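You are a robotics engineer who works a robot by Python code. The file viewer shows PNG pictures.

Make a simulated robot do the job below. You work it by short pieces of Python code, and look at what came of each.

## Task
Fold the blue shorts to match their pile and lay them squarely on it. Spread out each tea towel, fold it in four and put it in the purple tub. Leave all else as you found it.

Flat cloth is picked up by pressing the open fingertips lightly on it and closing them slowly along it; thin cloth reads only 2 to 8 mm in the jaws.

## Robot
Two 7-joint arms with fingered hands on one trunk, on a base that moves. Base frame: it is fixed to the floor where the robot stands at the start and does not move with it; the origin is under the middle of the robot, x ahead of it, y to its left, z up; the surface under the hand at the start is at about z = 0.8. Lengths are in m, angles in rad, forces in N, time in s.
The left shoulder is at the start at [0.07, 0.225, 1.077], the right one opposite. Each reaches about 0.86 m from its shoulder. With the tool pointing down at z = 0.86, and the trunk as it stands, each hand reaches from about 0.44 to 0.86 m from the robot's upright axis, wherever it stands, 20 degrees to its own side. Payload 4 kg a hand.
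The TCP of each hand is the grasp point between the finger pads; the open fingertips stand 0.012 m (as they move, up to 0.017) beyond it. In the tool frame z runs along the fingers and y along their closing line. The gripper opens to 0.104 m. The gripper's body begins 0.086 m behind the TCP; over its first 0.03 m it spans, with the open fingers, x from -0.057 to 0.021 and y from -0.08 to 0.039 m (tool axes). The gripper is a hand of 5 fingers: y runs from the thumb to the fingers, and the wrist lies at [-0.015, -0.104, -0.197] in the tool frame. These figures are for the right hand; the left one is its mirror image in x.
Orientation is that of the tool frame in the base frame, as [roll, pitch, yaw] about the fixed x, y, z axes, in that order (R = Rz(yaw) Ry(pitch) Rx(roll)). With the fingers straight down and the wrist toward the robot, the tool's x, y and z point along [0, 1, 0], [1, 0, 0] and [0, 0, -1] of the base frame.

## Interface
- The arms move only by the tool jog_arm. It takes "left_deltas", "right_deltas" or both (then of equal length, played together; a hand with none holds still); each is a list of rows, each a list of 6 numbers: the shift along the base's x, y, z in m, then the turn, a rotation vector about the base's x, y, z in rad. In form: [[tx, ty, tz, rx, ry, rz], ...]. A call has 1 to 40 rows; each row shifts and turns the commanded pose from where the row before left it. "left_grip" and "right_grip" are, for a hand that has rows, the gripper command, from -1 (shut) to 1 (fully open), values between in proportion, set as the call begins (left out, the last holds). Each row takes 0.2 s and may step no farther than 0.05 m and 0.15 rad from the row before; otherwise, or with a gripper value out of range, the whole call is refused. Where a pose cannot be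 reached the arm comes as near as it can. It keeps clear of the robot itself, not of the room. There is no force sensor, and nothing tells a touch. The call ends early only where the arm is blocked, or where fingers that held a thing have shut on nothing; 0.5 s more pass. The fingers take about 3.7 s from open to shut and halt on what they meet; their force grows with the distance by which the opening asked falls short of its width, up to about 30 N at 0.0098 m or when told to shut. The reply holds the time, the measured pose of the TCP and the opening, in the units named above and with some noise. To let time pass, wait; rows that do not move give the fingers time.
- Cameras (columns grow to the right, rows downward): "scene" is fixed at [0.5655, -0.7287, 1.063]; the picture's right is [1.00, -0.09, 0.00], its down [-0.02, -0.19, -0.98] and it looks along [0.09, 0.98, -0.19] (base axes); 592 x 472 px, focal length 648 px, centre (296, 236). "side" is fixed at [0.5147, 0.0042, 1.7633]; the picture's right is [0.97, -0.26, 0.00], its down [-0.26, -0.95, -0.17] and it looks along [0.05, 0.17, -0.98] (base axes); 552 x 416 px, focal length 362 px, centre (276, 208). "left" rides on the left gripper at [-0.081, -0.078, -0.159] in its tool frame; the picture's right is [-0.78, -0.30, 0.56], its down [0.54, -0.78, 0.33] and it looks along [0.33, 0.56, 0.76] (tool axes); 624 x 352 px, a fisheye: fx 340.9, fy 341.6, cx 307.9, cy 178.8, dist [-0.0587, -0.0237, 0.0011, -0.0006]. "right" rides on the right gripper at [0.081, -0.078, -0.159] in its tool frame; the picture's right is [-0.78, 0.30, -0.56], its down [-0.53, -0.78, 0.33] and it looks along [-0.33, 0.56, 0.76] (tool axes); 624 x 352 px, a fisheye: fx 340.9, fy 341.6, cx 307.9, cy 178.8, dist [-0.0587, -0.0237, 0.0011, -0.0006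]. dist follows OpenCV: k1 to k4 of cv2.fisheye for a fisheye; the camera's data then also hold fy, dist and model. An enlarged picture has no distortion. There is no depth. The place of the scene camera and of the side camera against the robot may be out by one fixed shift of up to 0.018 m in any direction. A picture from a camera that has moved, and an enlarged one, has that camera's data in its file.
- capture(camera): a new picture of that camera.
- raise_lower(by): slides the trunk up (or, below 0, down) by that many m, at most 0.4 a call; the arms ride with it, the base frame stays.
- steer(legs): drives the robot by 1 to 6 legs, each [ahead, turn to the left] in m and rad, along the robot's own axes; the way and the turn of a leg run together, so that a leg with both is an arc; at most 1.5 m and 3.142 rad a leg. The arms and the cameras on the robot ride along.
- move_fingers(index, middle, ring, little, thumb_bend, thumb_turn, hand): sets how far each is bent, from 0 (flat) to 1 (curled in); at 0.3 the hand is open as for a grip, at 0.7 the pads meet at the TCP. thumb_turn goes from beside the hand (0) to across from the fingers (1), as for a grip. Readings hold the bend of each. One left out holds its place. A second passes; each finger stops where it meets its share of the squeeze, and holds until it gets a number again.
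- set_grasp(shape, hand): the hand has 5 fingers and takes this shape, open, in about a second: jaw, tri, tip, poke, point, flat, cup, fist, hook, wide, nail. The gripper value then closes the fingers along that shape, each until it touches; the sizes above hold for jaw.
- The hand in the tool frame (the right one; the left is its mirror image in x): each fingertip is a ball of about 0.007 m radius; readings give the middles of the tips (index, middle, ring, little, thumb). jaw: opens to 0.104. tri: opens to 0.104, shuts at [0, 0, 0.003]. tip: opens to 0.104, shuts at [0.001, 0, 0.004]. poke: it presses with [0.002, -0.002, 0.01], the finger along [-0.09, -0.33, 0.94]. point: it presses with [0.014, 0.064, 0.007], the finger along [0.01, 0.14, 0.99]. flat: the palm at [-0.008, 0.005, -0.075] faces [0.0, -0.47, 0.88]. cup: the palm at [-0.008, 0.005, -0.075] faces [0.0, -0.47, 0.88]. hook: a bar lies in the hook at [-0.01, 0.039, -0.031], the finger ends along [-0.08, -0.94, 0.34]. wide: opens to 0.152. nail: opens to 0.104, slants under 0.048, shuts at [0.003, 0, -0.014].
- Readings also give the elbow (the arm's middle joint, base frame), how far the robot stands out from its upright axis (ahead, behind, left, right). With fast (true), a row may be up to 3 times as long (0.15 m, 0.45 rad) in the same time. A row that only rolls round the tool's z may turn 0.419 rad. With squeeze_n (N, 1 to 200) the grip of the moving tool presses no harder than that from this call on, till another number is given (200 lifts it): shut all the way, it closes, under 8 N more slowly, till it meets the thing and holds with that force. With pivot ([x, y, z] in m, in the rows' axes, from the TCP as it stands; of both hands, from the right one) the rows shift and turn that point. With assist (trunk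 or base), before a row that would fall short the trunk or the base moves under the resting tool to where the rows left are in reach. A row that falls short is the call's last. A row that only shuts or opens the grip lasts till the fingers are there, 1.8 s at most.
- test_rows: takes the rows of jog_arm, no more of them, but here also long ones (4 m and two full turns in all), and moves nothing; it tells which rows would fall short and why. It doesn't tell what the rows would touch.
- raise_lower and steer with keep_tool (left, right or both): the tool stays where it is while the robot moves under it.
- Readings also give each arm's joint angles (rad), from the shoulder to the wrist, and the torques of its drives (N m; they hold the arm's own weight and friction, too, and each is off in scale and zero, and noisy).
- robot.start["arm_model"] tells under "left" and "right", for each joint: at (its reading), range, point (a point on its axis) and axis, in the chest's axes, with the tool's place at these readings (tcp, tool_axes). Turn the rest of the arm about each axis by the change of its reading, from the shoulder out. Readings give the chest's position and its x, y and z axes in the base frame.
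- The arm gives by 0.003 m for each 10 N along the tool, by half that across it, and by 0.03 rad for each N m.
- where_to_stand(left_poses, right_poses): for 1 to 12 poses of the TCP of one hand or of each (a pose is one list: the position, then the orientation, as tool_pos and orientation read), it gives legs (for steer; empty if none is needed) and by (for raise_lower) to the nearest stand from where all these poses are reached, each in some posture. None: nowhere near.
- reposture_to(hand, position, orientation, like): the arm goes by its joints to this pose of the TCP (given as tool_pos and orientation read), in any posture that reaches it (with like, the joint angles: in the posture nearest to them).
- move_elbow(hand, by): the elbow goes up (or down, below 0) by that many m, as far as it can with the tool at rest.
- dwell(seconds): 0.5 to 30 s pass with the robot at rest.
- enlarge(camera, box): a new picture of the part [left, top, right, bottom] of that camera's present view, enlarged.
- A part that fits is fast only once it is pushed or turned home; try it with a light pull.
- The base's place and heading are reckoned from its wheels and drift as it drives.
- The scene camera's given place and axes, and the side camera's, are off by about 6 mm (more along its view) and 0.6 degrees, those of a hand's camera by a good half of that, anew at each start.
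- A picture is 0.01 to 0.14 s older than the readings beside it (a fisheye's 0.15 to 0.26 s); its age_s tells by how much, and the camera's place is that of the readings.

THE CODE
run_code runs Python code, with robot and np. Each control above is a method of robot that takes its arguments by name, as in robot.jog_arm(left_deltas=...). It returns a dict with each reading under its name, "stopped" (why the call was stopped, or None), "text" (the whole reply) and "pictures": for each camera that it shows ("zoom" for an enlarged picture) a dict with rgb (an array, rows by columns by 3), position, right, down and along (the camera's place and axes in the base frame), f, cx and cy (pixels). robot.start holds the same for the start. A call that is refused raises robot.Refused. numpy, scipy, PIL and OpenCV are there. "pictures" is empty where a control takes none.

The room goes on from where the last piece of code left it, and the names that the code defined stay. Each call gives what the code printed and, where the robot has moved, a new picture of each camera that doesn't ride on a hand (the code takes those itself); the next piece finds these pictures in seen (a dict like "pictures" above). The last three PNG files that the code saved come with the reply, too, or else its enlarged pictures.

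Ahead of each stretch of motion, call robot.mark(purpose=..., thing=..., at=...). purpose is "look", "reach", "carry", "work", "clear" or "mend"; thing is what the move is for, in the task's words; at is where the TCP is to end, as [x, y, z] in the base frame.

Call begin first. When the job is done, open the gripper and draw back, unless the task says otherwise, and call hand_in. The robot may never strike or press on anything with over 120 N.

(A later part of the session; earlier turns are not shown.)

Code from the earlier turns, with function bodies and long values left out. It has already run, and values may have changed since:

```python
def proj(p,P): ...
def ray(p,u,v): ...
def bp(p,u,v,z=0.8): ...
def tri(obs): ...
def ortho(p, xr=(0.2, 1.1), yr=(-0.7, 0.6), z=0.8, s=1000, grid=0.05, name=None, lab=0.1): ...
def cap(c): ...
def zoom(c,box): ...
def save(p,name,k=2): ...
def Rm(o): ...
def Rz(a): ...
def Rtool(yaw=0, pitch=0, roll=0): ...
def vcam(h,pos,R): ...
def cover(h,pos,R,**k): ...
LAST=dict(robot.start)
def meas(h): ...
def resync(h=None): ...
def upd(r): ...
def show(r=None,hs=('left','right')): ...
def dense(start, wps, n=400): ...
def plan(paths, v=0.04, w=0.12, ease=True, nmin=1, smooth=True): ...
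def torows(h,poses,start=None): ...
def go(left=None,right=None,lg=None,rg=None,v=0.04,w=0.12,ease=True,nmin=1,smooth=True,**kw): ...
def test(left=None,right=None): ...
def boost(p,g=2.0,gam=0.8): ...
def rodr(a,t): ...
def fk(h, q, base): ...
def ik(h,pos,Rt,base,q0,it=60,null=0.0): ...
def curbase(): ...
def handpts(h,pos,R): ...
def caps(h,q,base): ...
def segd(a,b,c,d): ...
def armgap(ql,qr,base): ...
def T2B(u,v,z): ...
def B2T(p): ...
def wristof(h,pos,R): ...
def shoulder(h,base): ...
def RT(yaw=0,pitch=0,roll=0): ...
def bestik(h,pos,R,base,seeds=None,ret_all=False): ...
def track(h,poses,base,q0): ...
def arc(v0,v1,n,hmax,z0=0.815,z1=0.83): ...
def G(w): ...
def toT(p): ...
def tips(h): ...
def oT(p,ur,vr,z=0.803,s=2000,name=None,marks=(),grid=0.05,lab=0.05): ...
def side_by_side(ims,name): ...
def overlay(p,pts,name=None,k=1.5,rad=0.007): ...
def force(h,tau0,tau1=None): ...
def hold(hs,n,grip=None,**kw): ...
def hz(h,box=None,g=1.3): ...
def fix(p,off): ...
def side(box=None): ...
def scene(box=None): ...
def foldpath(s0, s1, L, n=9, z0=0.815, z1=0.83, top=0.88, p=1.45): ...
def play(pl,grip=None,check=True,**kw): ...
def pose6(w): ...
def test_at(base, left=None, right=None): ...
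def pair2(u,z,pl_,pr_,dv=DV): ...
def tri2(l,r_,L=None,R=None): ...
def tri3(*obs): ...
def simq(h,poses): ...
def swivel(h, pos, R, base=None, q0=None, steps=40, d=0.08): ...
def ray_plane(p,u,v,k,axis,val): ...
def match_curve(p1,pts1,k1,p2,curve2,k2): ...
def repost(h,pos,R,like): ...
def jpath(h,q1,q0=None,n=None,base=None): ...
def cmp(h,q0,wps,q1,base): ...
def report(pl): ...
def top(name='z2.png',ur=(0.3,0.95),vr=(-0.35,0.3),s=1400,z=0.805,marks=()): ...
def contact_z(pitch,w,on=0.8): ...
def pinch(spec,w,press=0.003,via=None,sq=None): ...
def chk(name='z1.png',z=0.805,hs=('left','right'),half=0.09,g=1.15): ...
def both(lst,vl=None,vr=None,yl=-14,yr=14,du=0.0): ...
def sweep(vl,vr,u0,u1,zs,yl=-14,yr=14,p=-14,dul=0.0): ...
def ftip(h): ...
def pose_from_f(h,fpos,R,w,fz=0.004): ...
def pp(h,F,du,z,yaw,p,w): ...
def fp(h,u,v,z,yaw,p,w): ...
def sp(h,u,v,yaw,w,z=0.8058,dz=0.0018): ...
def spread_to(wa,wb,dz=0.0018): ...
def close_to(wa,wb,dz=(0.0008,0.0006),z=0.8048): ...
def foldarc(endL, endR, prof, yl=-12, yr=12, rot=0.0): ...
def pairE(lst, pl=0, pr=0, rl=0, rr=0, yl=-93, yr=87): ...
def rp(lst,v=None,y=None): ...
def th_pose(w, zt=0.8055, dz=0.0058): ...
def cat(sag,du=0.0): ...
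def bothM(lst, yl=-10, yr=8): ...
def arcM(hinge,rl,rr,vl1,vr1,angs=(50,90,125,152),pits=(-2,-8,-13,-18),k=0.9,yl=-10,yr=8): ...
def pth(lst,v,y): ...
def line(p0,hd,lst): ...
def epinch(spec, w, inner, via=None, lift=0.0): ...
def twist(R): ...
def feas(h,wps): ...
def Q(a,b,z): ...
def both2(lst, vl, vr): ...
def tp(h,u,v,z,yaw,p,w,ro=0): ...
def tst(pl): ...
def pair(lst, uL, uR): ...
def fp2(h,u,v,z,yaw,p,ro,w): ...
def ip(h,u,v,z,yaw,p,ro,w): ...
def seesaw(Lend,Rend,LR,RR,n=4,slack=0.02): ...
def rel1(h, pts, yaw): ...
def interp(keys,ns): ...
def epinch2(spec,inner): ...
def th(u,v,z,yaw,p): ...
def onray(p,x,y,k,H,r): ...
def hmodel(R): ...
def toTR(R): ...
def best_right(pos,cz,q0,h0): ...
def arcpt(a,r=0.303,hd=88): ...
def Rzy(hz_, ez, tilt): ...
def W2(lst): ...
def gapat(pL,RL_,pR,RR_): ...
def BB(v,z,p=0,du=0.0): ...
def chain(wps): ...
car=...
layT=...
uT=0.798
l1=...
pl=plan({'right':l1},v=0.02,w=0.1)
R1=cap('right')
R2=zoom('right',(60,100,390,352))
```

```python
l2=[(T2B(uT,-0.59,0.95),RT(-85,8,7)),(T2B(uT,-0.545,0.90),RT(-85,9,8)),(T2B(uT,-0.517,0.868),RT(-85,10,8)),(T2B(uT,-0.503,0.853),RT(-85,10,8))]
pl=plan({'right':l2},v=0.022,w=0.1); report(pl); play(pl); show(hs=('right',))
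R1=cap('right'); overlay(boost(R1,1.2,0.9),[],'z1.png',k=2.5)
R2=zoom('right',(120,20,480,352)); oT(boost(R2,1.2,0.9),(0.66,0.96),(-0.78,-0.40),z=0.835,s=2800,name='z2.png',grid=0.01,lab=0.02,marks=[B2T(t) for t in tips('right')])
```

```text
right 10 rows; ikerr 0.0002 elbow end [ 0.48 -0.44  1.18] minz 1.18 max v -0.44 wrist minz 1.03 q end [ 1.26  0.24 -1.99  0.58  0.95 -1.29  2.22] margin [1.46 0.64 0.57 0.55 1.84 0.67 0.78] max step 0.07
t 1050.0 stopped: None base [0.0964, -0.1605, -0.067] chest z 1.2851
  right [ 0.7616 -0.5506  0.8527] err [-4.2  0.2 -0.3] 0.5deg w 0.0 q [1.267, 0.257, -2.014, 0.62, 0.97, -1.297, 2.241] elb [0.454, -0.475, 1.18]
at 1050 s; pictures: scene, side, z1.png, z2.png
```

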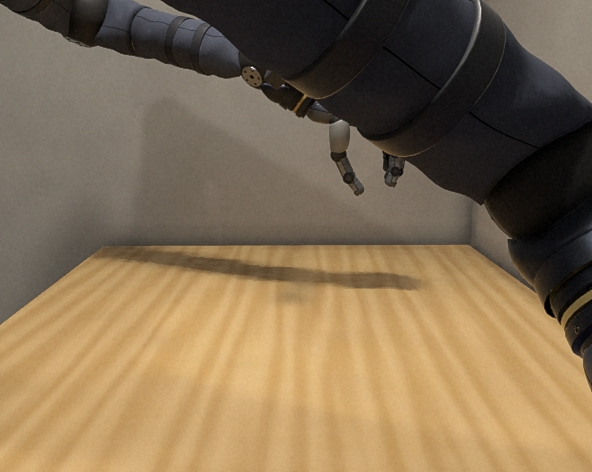

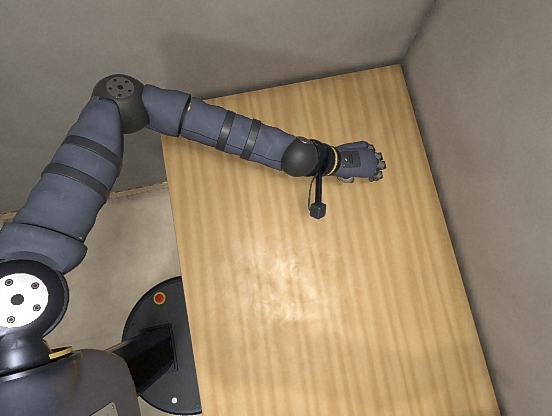

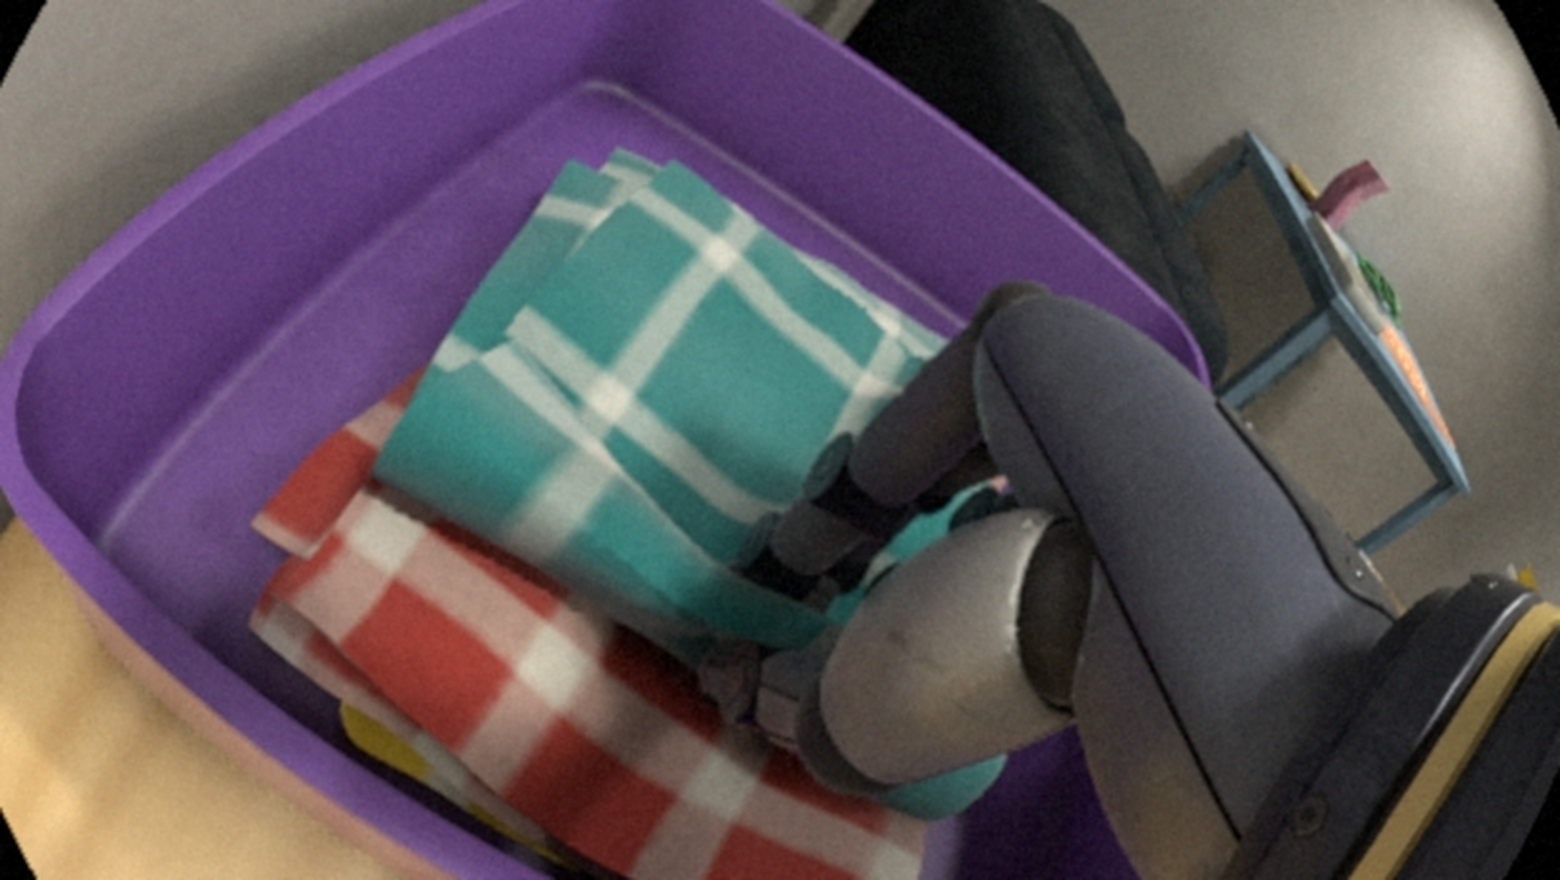

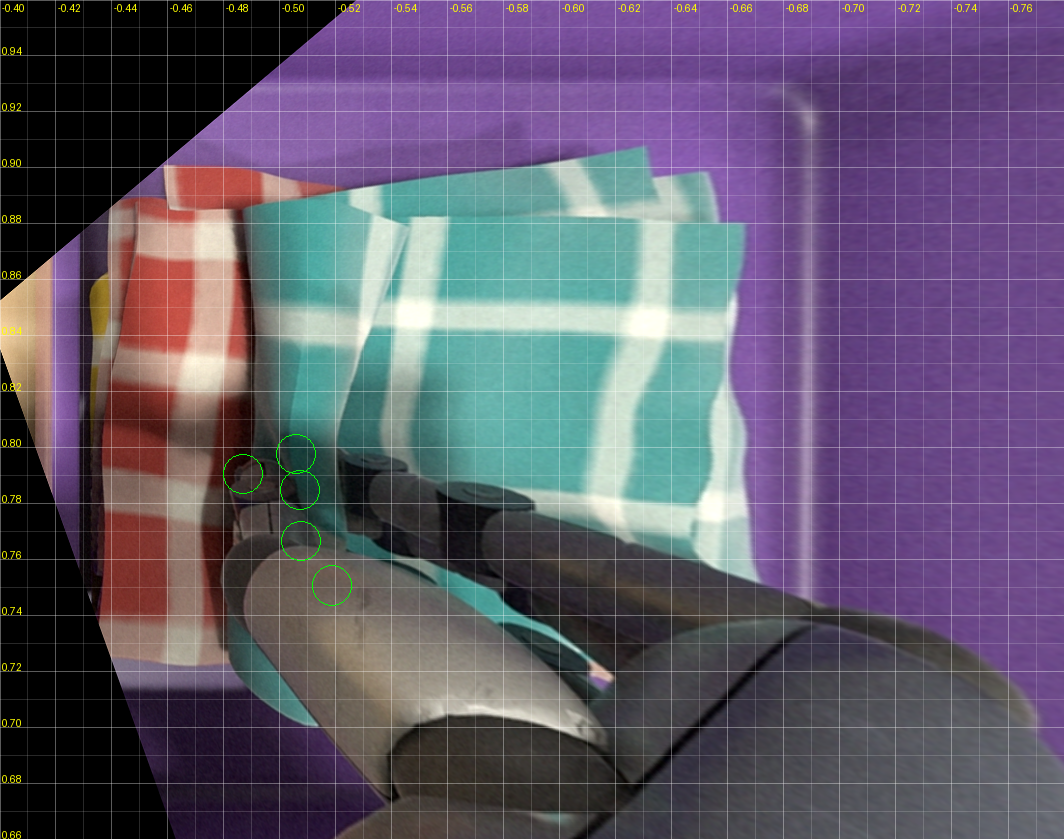

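```python
robot.mark(purpose='clear',thing='teal tea towel, let go in the tub',at=list(map(float,T2B(uT,-0.485,0.915))))
play(plan({'right':[(T2B(uT,-0.495,0.853),RT(-85,6,8))]},nmin=4,ease=False),{'right':G(0.025)},check=False)
pl=plan({'right':[(T2B(uT,-0.485,0.868),RT(-85,-2,9)),(T2B(uT,-0.478,0.892),RT(-84,-6,10)),(T2B(0.79,-0.478,0.925),RT(-82,-8,12))]},v=0.014,w=0.08); report(pl); play(pl); show(hs=('right',))
R1=cap('right'); overlay(boost(R1,1.2,0.9),[],'z1.png',k=2.5)
R2=zoom('right',(120,60,440,352)); oT(boost(R2,1.2,0.9),(0.66,0.96),(-0.74,-0.38),z=0.835,s=2800,name='z2.png',grid=0.01,lab=0.02)
```

```text
right 7 rows; ikerr 0.0001 elbow end [ 0.46 -0.54  1.24] minz 1.19 max v -0.46 wrist minz 1.04 q end [ 1.44  0.55 -1.88  1.07  1.09 -1.27  2.23] margin [1.53 0.7  0.61 0.63 1.77 0.73 0.77] max step 0.08
t 1053.2 stopped: None base [0.0964, -0.1605, -0.067] chest z 1.2843
  right [ 0.7559 -0.5248  0.9247] err [-3.4  0.5 -0.3] 0.4deg w 0.0272 q [1.45, 0.55, -1.892, 1.082, 1.098, -1.276, 2.241] elb [0.43, -0.564, 1.243]
at 1053 s; pictures: scene, side, z1.png, z2.png
```

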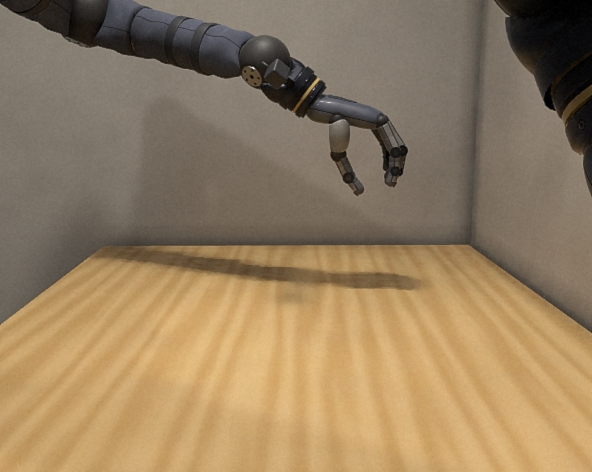

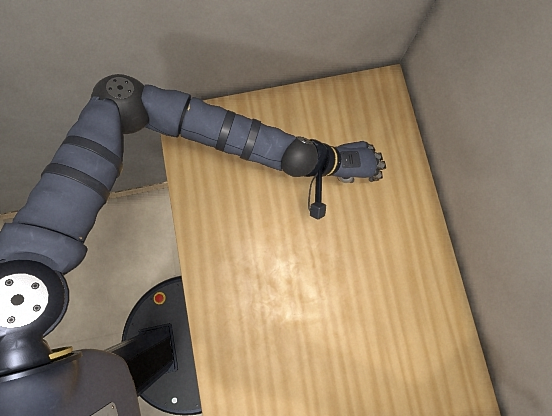

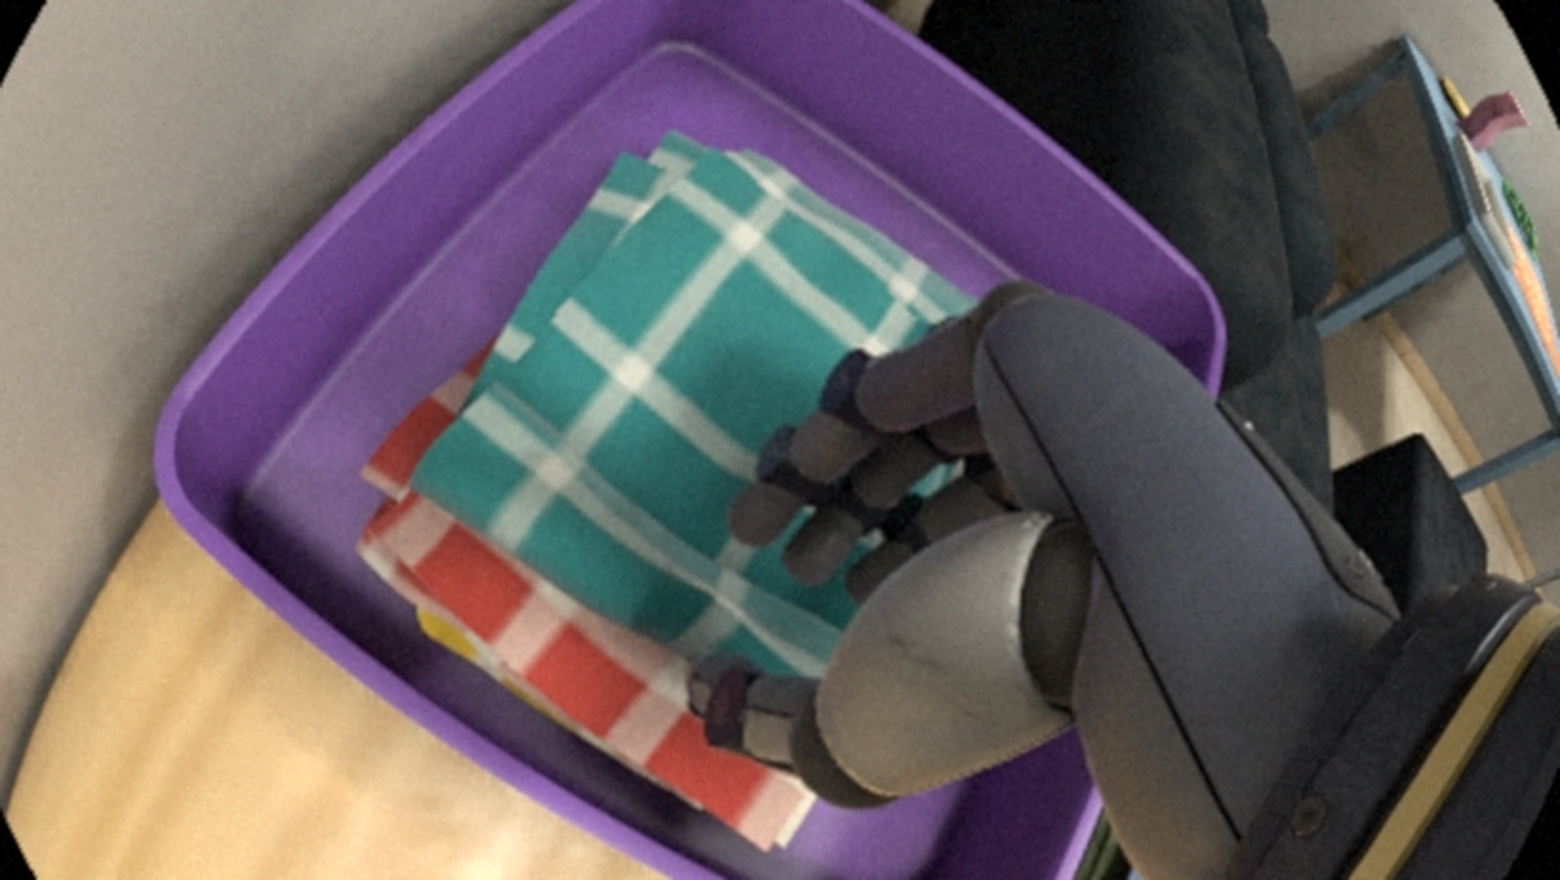

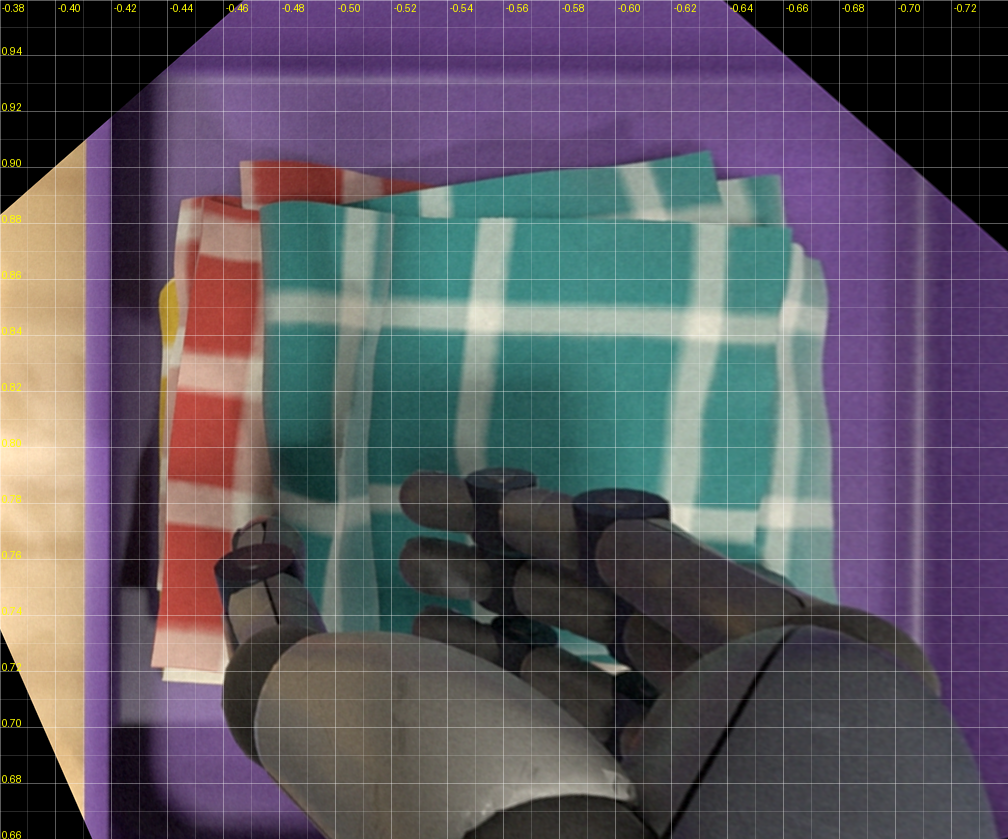

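```python
Ra=zoom('right',(130,110,370,320))
pl=plan({'right':[(T2B(0.795,-0.515,0.925),RT(-45,0,8)),(T2B(0.80,-0.55,0.90),RT(-4,3,0))]},v=0.03,w=0.125); report(pl)
robot.mark(purpose='mend',thing='teal tea towel, unroll its closed edge',at=list(map(float,T2B(0.80,-0.45,0.845))))
play(pl,{'right':G(0.075)}); show(hs=('right',))
Rb=zoom('right',(70,130,400,352))
side_by_side([overlay(boost(Ra,1.2,0.9),[],k=1.5),overlay(boost(Rb,1.2,0.9),[],k=1.5)],'z1.png')
```

```text
right 13 rows; ikerr 0.0001 elbow end [ 0.42 -0.6   1.25] minz 1.24 max v -0.54 wrist minz 1.09 q end [ 1.47  0.77 -2.1   1.06  1.3  -0.39  0.72] margin [1.47 0.96 0.47 1.02 1.56 0.77 0.82] max step 0.22
t 1056.4 stopped: None base [0.0964, -0.1605, -0.067] chest z 1.2846
  right [ 0.7615 -0.5982  0.8991] err [-3.4 -0.4 -0.9] 0.4deg w 0.074 q [1.47, 0.785, -2.093, 1.08, 1.257, -0.4, 0.763] elb [0.381, -0.626, 1.25]
at 1056 s; pictures: scene, side, z1.png
```

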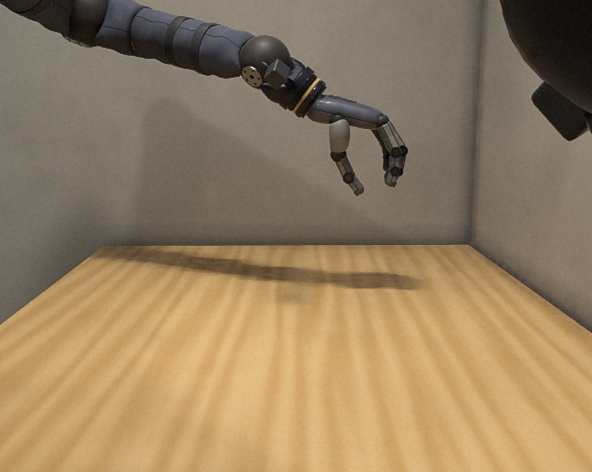

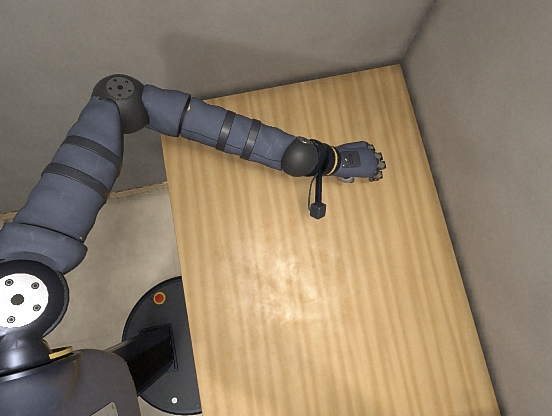

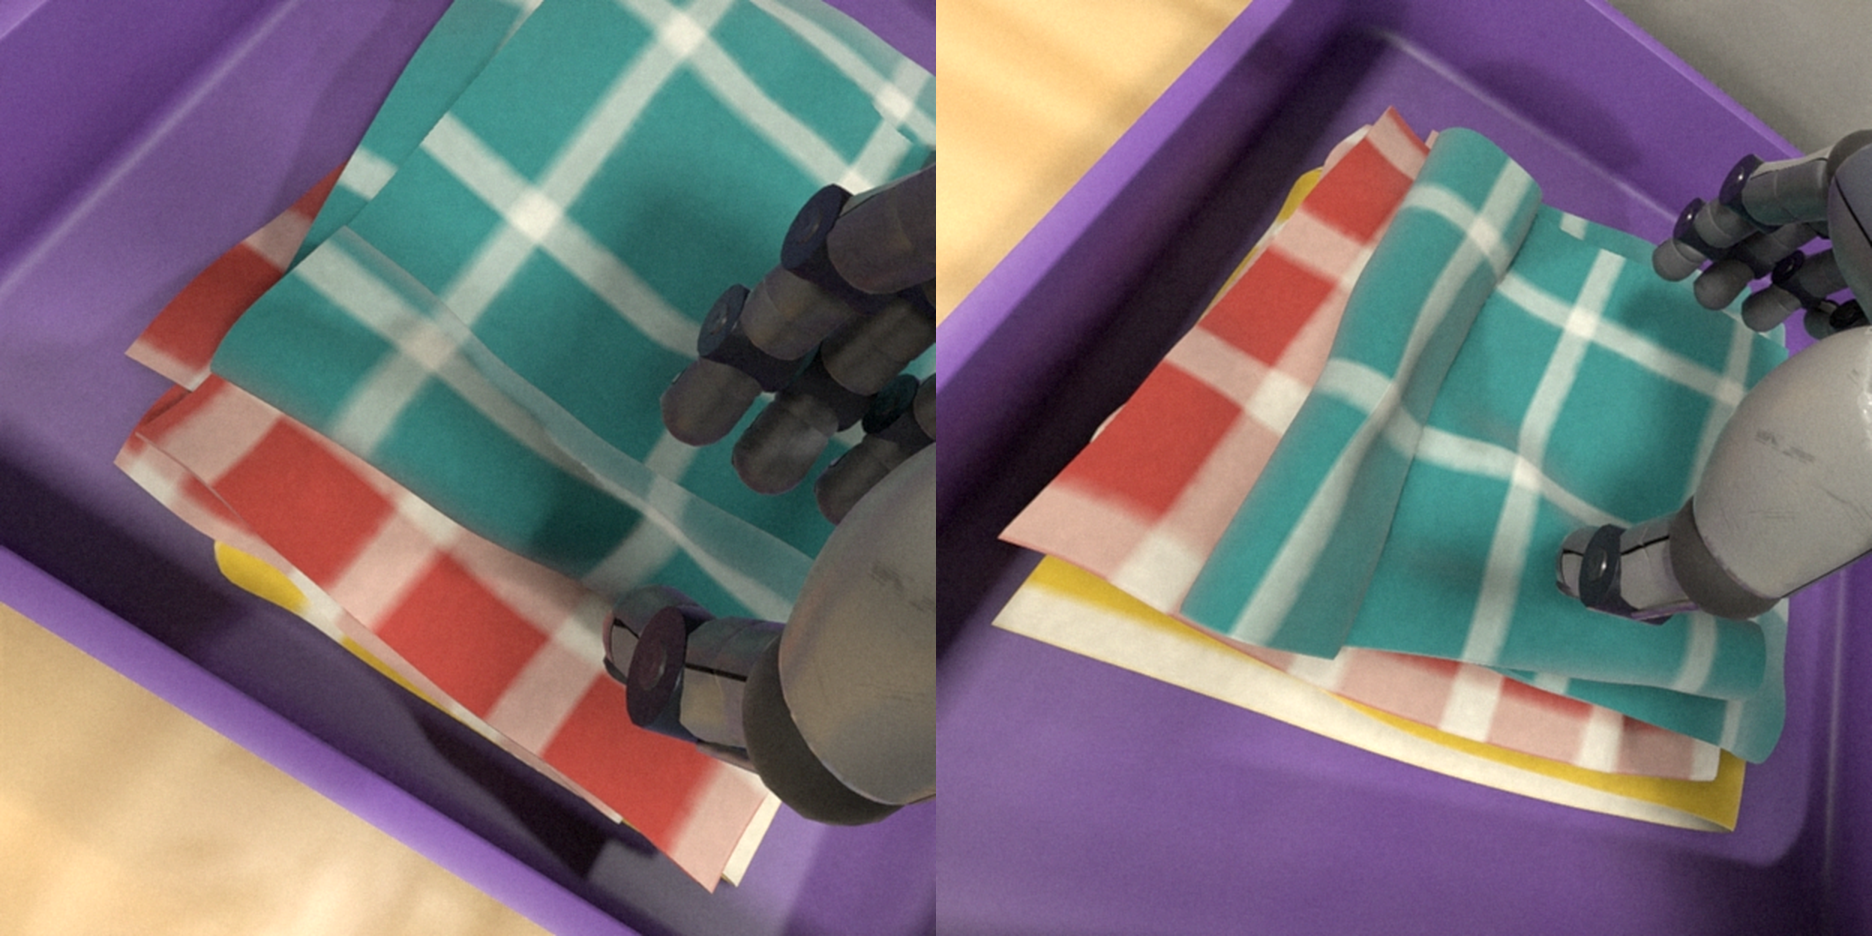

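```python
for nm,a,c in [('x1 crest',(432,350),(1483,232)),('end s1',(462,318),(1503,272)),('x2 crest',(660,520),(1385,405)),('end s2',(672,485),(1418,448)),('surf',(535,215),(1582,322)),('far end',(346,227),(1540,192)),('red corner',(713,892),(1000,538)),('roll foot s1',(350,440),(1412,195)),('roll foot s2',(605,590),(1325,375))]:
    print(nm,*tri3((Ra,*a,1.5),(Rb,c[0]-936,c[1],1.5)))
for nm,x,y,z in [('near end',1337,658,0.85),('near crest',1255,635,0.86),('near foot',1183,605,0.845),('surf s2',1522,470,0.826),('surf near',1490,640,0.845)]:
    print(nm,ray_plane(Rb,x-936,y,1.5,2,z).round(3))
```

```text
x1 crest [ 0.846 -0.499  0.853] [0.0011 0.0011]
end s1 [ 0.846 -0.515  0.836] [0.0016 0.0016]
x2 crest [ 0.779 -0.495  0.852] [0.0015 0.0015]
end s2 [ 0.777 -0.513  0.83 ] [0.0004 0.0004]
surf [ 0.847 -0.555  0.829] [0.0016 0.0016]
far end [ 0.88  -0.515  0.845] [0.0019 0.0019]
red corner [ 0.723 -0.434  0.839] [0.0004 0.0004]
roll foot s1 [ 0.849 -0.473  0.846] [0.0009 0.0009]
roll foot s2 [ 0.781 -0.476  0.847] [0.0005 0.0005]
near end [ 0.717 -0.51   0.85 ]
near crest [ 0.718 -0.489  0.86 ]
near foot [ 0.72  -0.473  0.845]
surf s2 [ 0.784 -0.55   0.826]
surf near [ 0.731 -0.55   0.845]
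at 1056 s; pictures: none, as the robot has not moved
```

```python
RS=RT(-5,-4.5,0)
pl=plan({'right':[(T2B(0.797,-0.552,0.865),RS),(T2B(0.797,-0.538,0.846),RS),(T2B(0.797,-0.50,0.845),RS),(T2B(0.797,-0.449,0.846),RS)]},v=0.014); report(pl)
play(pl,{'right':G(0.082)}); show(hs=('right',)); print([B2T(t).round(3).tolist() for t in tips('right')])
Rb=zoom('right',(70,130,420,352)); overlay(boost(Rb,1.2,0.9),[],'z1.png',k=1.8)
```

```text
right 12 rows; ikerr 0.0003 elbow end [ 0.46 -0.53  1.23] minz 1.21 max v -0.53 wrist minz 1.05 q end [ 1.41  0.53 -2.17  0.96  1.34 -0.49  0.88] margin [1.51 0.93 0.4  0.78 1.23 1.52 2.12] max step 0.13
t 1059.3 stopped: None base [0.0964, -0.1605, -0.067] chest z 1.2845
  right [ 0.7651 -0.4971  0.8458] err [-3.  -0.3 -0.2] 0.0deg w 0.0808 q [1.393, 0.55, -2.107, 0.984, 1.278, -0.513, 0.892] elb [0.425, -0.565, 1.223]
[[0.842, -0.447, 0.838], [0.84, -0.465, 0.838], [0.839, -0.482, 0.842], [0.839, -0.496, 0.856], [0.745, -0.445, 0.847]]
at 1059 s; pictures: scene, side, z1.png
```

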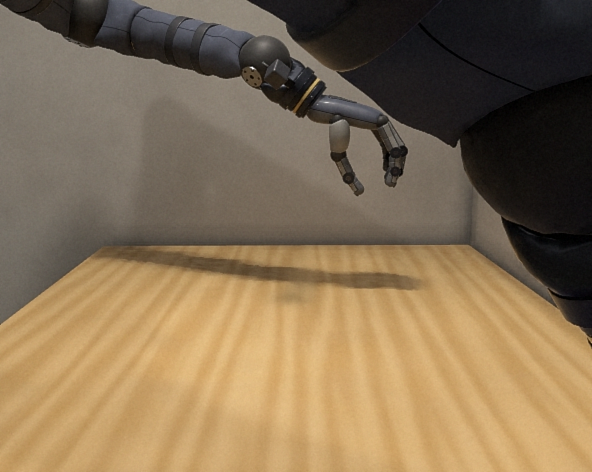

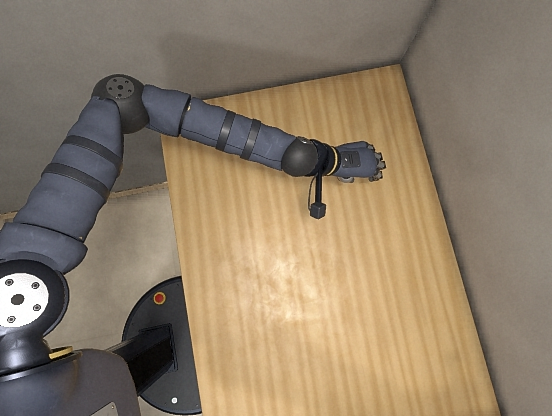

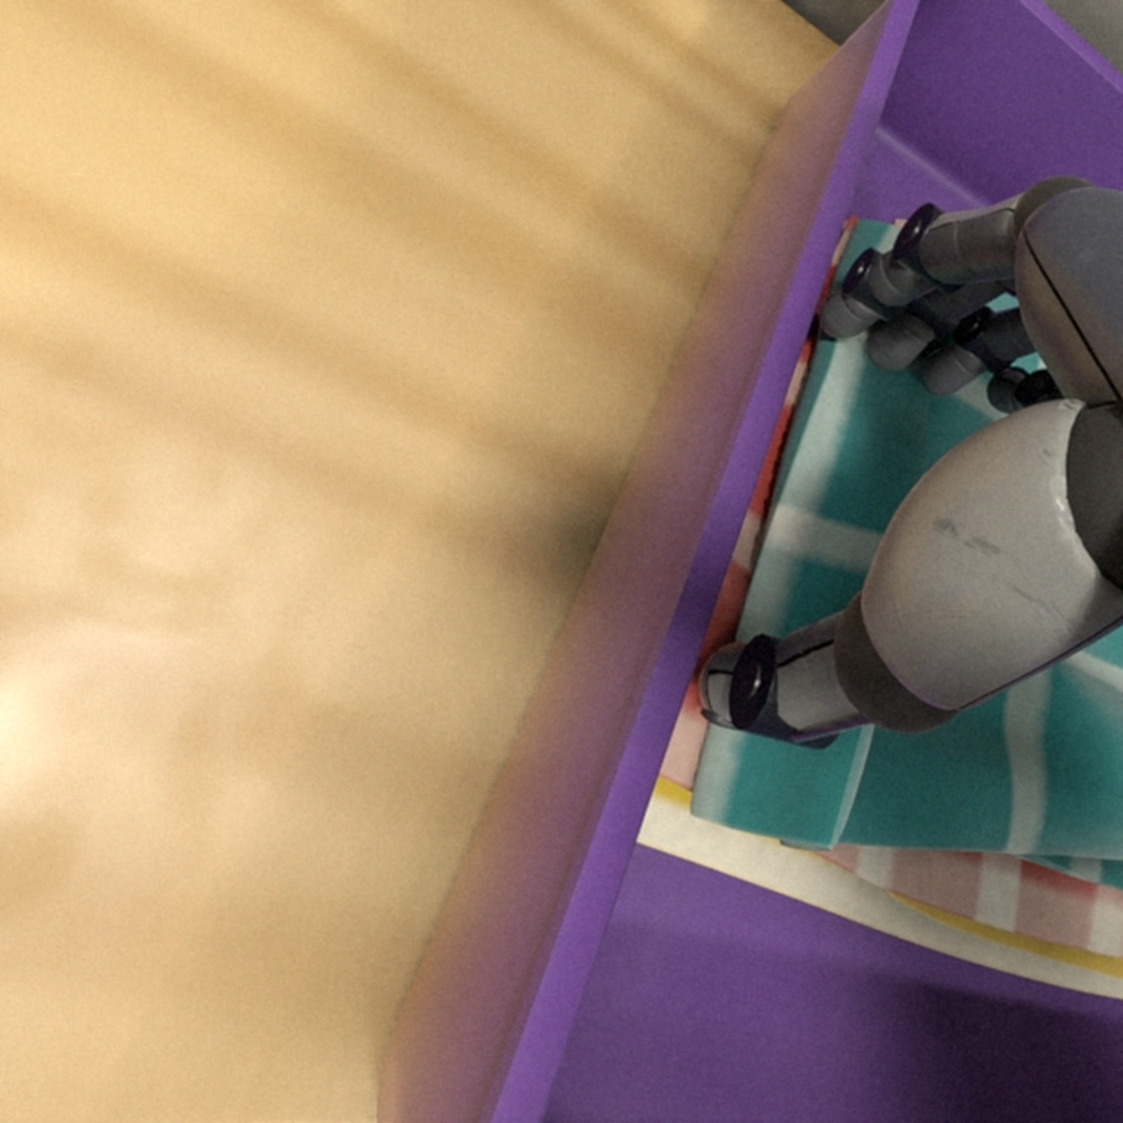

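```python
robot.mark(purpose='clear',thing='teal tea towel',at=list(map(float,T2B(0.79,-0.56,0.93))))
pl=plan({'right':[(T2B(0.797,-0.453,0.885),RS),(T2B(0.795,-0.50,0.92),RT(-5,-3,0)),(T2B(0.795,-0.56,0.925),RT(-5,-2,0))]},v=0.025); play(pl); show(hs=('right',))
Rb=zoom('right',(70,130,420,352)); overlay(boost(Rb,1.2,0.9),[],'z1.png',k=1.8)
oT(boost(Rb,1.2,0.9),(0.66,0.96),(-0.74,-0.38),z=0.835,s=2800,name='z2.png',grid=0.01,lab=0.02)
```

```text
t 1061.2 stopped: None base [0.0964, -0.1605, -0.067] chest z 1.2853
  right [ 0.7555 -0.6077  0.9245] err [-3.8 -0.2 -0.5] 0.4deg w 0.0808 q [1.504, 0.806, -2.033, 1.061, 1.459, -0.539, 0.541] elb [0.377, -0.63, 1.26]
at 1061 s; pictures: scene, side, z1.png, z2.png
```

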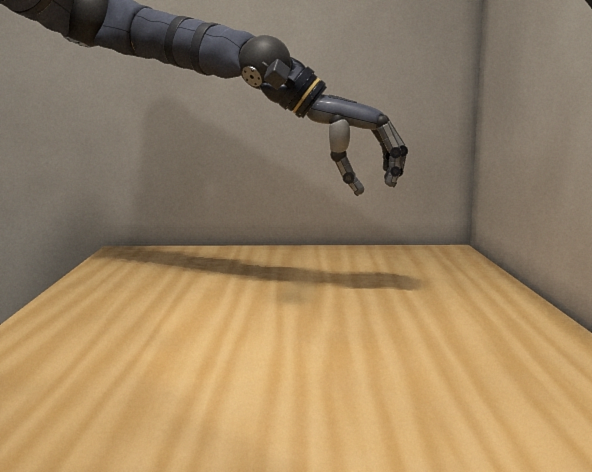

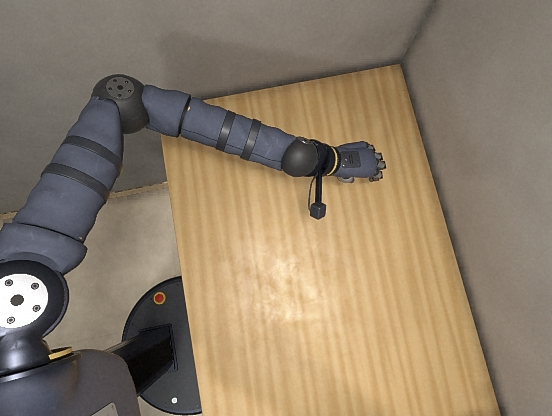

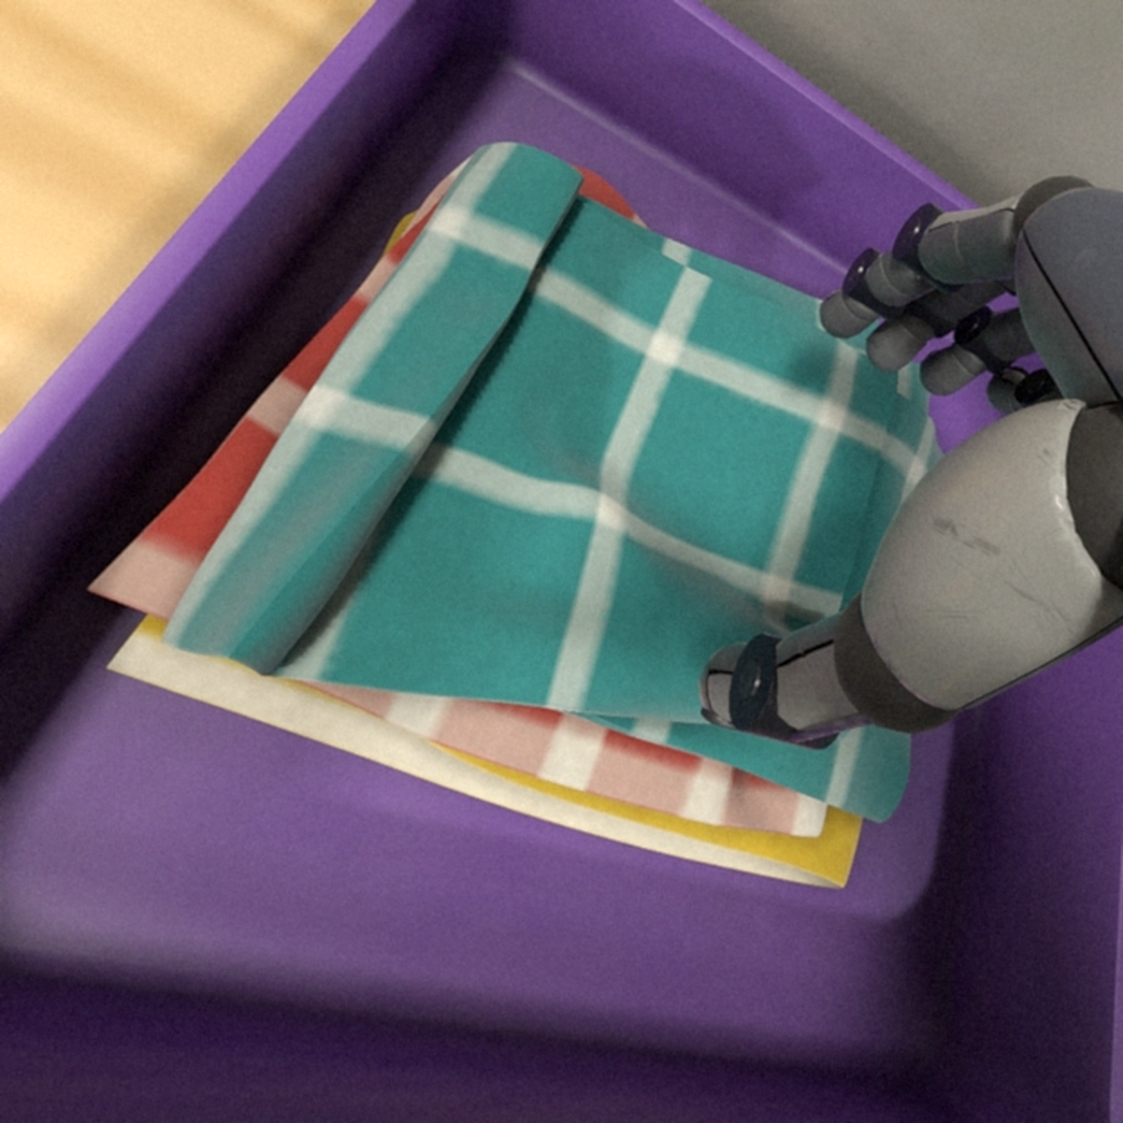

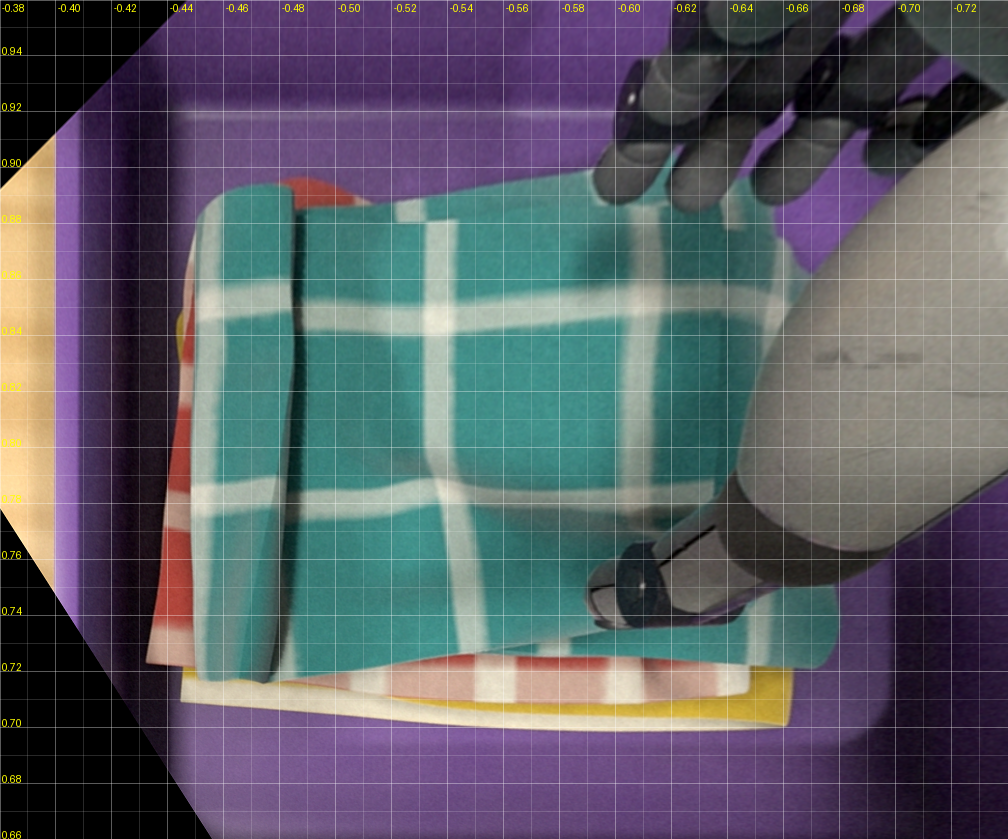

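```python
Ra=zoom('right',(110,170,350,352))
pl=plan({'right':[(T2B(0.797,-0.525,0.915),RT(-45,-3,4)),(T2B(0.797,-0.485,0.895),RT(-84,-4,6))]},v=0.03,w=0.125); report(pl)
robot.mark(purpose='mend',thing='teal tea towel, its folded-back closed edge',at=list(map(float,T2B(0.80,-0.48,0.842))))
play(pl,{'right':G(0.034)}); show(hs=('right',))
Rb=zoom('right',(140,120,380,340))
side_by_side([overlay(boost(Ra,1.2,0.9),[],k=1.5),overlay(boost(Rb,1.2,0.9),[],k=1.5)],'z1.png')
```

```text
right 13 rows; ikerr 0.0003 elbow end [ 0.48 -0.48  1.23] minz 1.23 max v -0.48 wrist minz 1.1 q end [ 1.42  0.37 -2.04  0.78  1.24 -1.25  2.12] margin [1.43 0.77 0.46 0.75 1.45 0.76 0.88] max step 0.24
t 1064.1 stopped: None base [0.0964, -0.1605, -0.067] chest z 1.2838
  right [ 0.7622 -0.5324  0.8947] err [-3.7  0.4 -0.3] 0.4deg w 0.0316 q [1.422, 0.386, -2.023, 0.812, 1.223, -1.269, 2.133] elb [0.452, -0.516, 1.229]
at 1064 s; pictures: scene, side, z1.png
```

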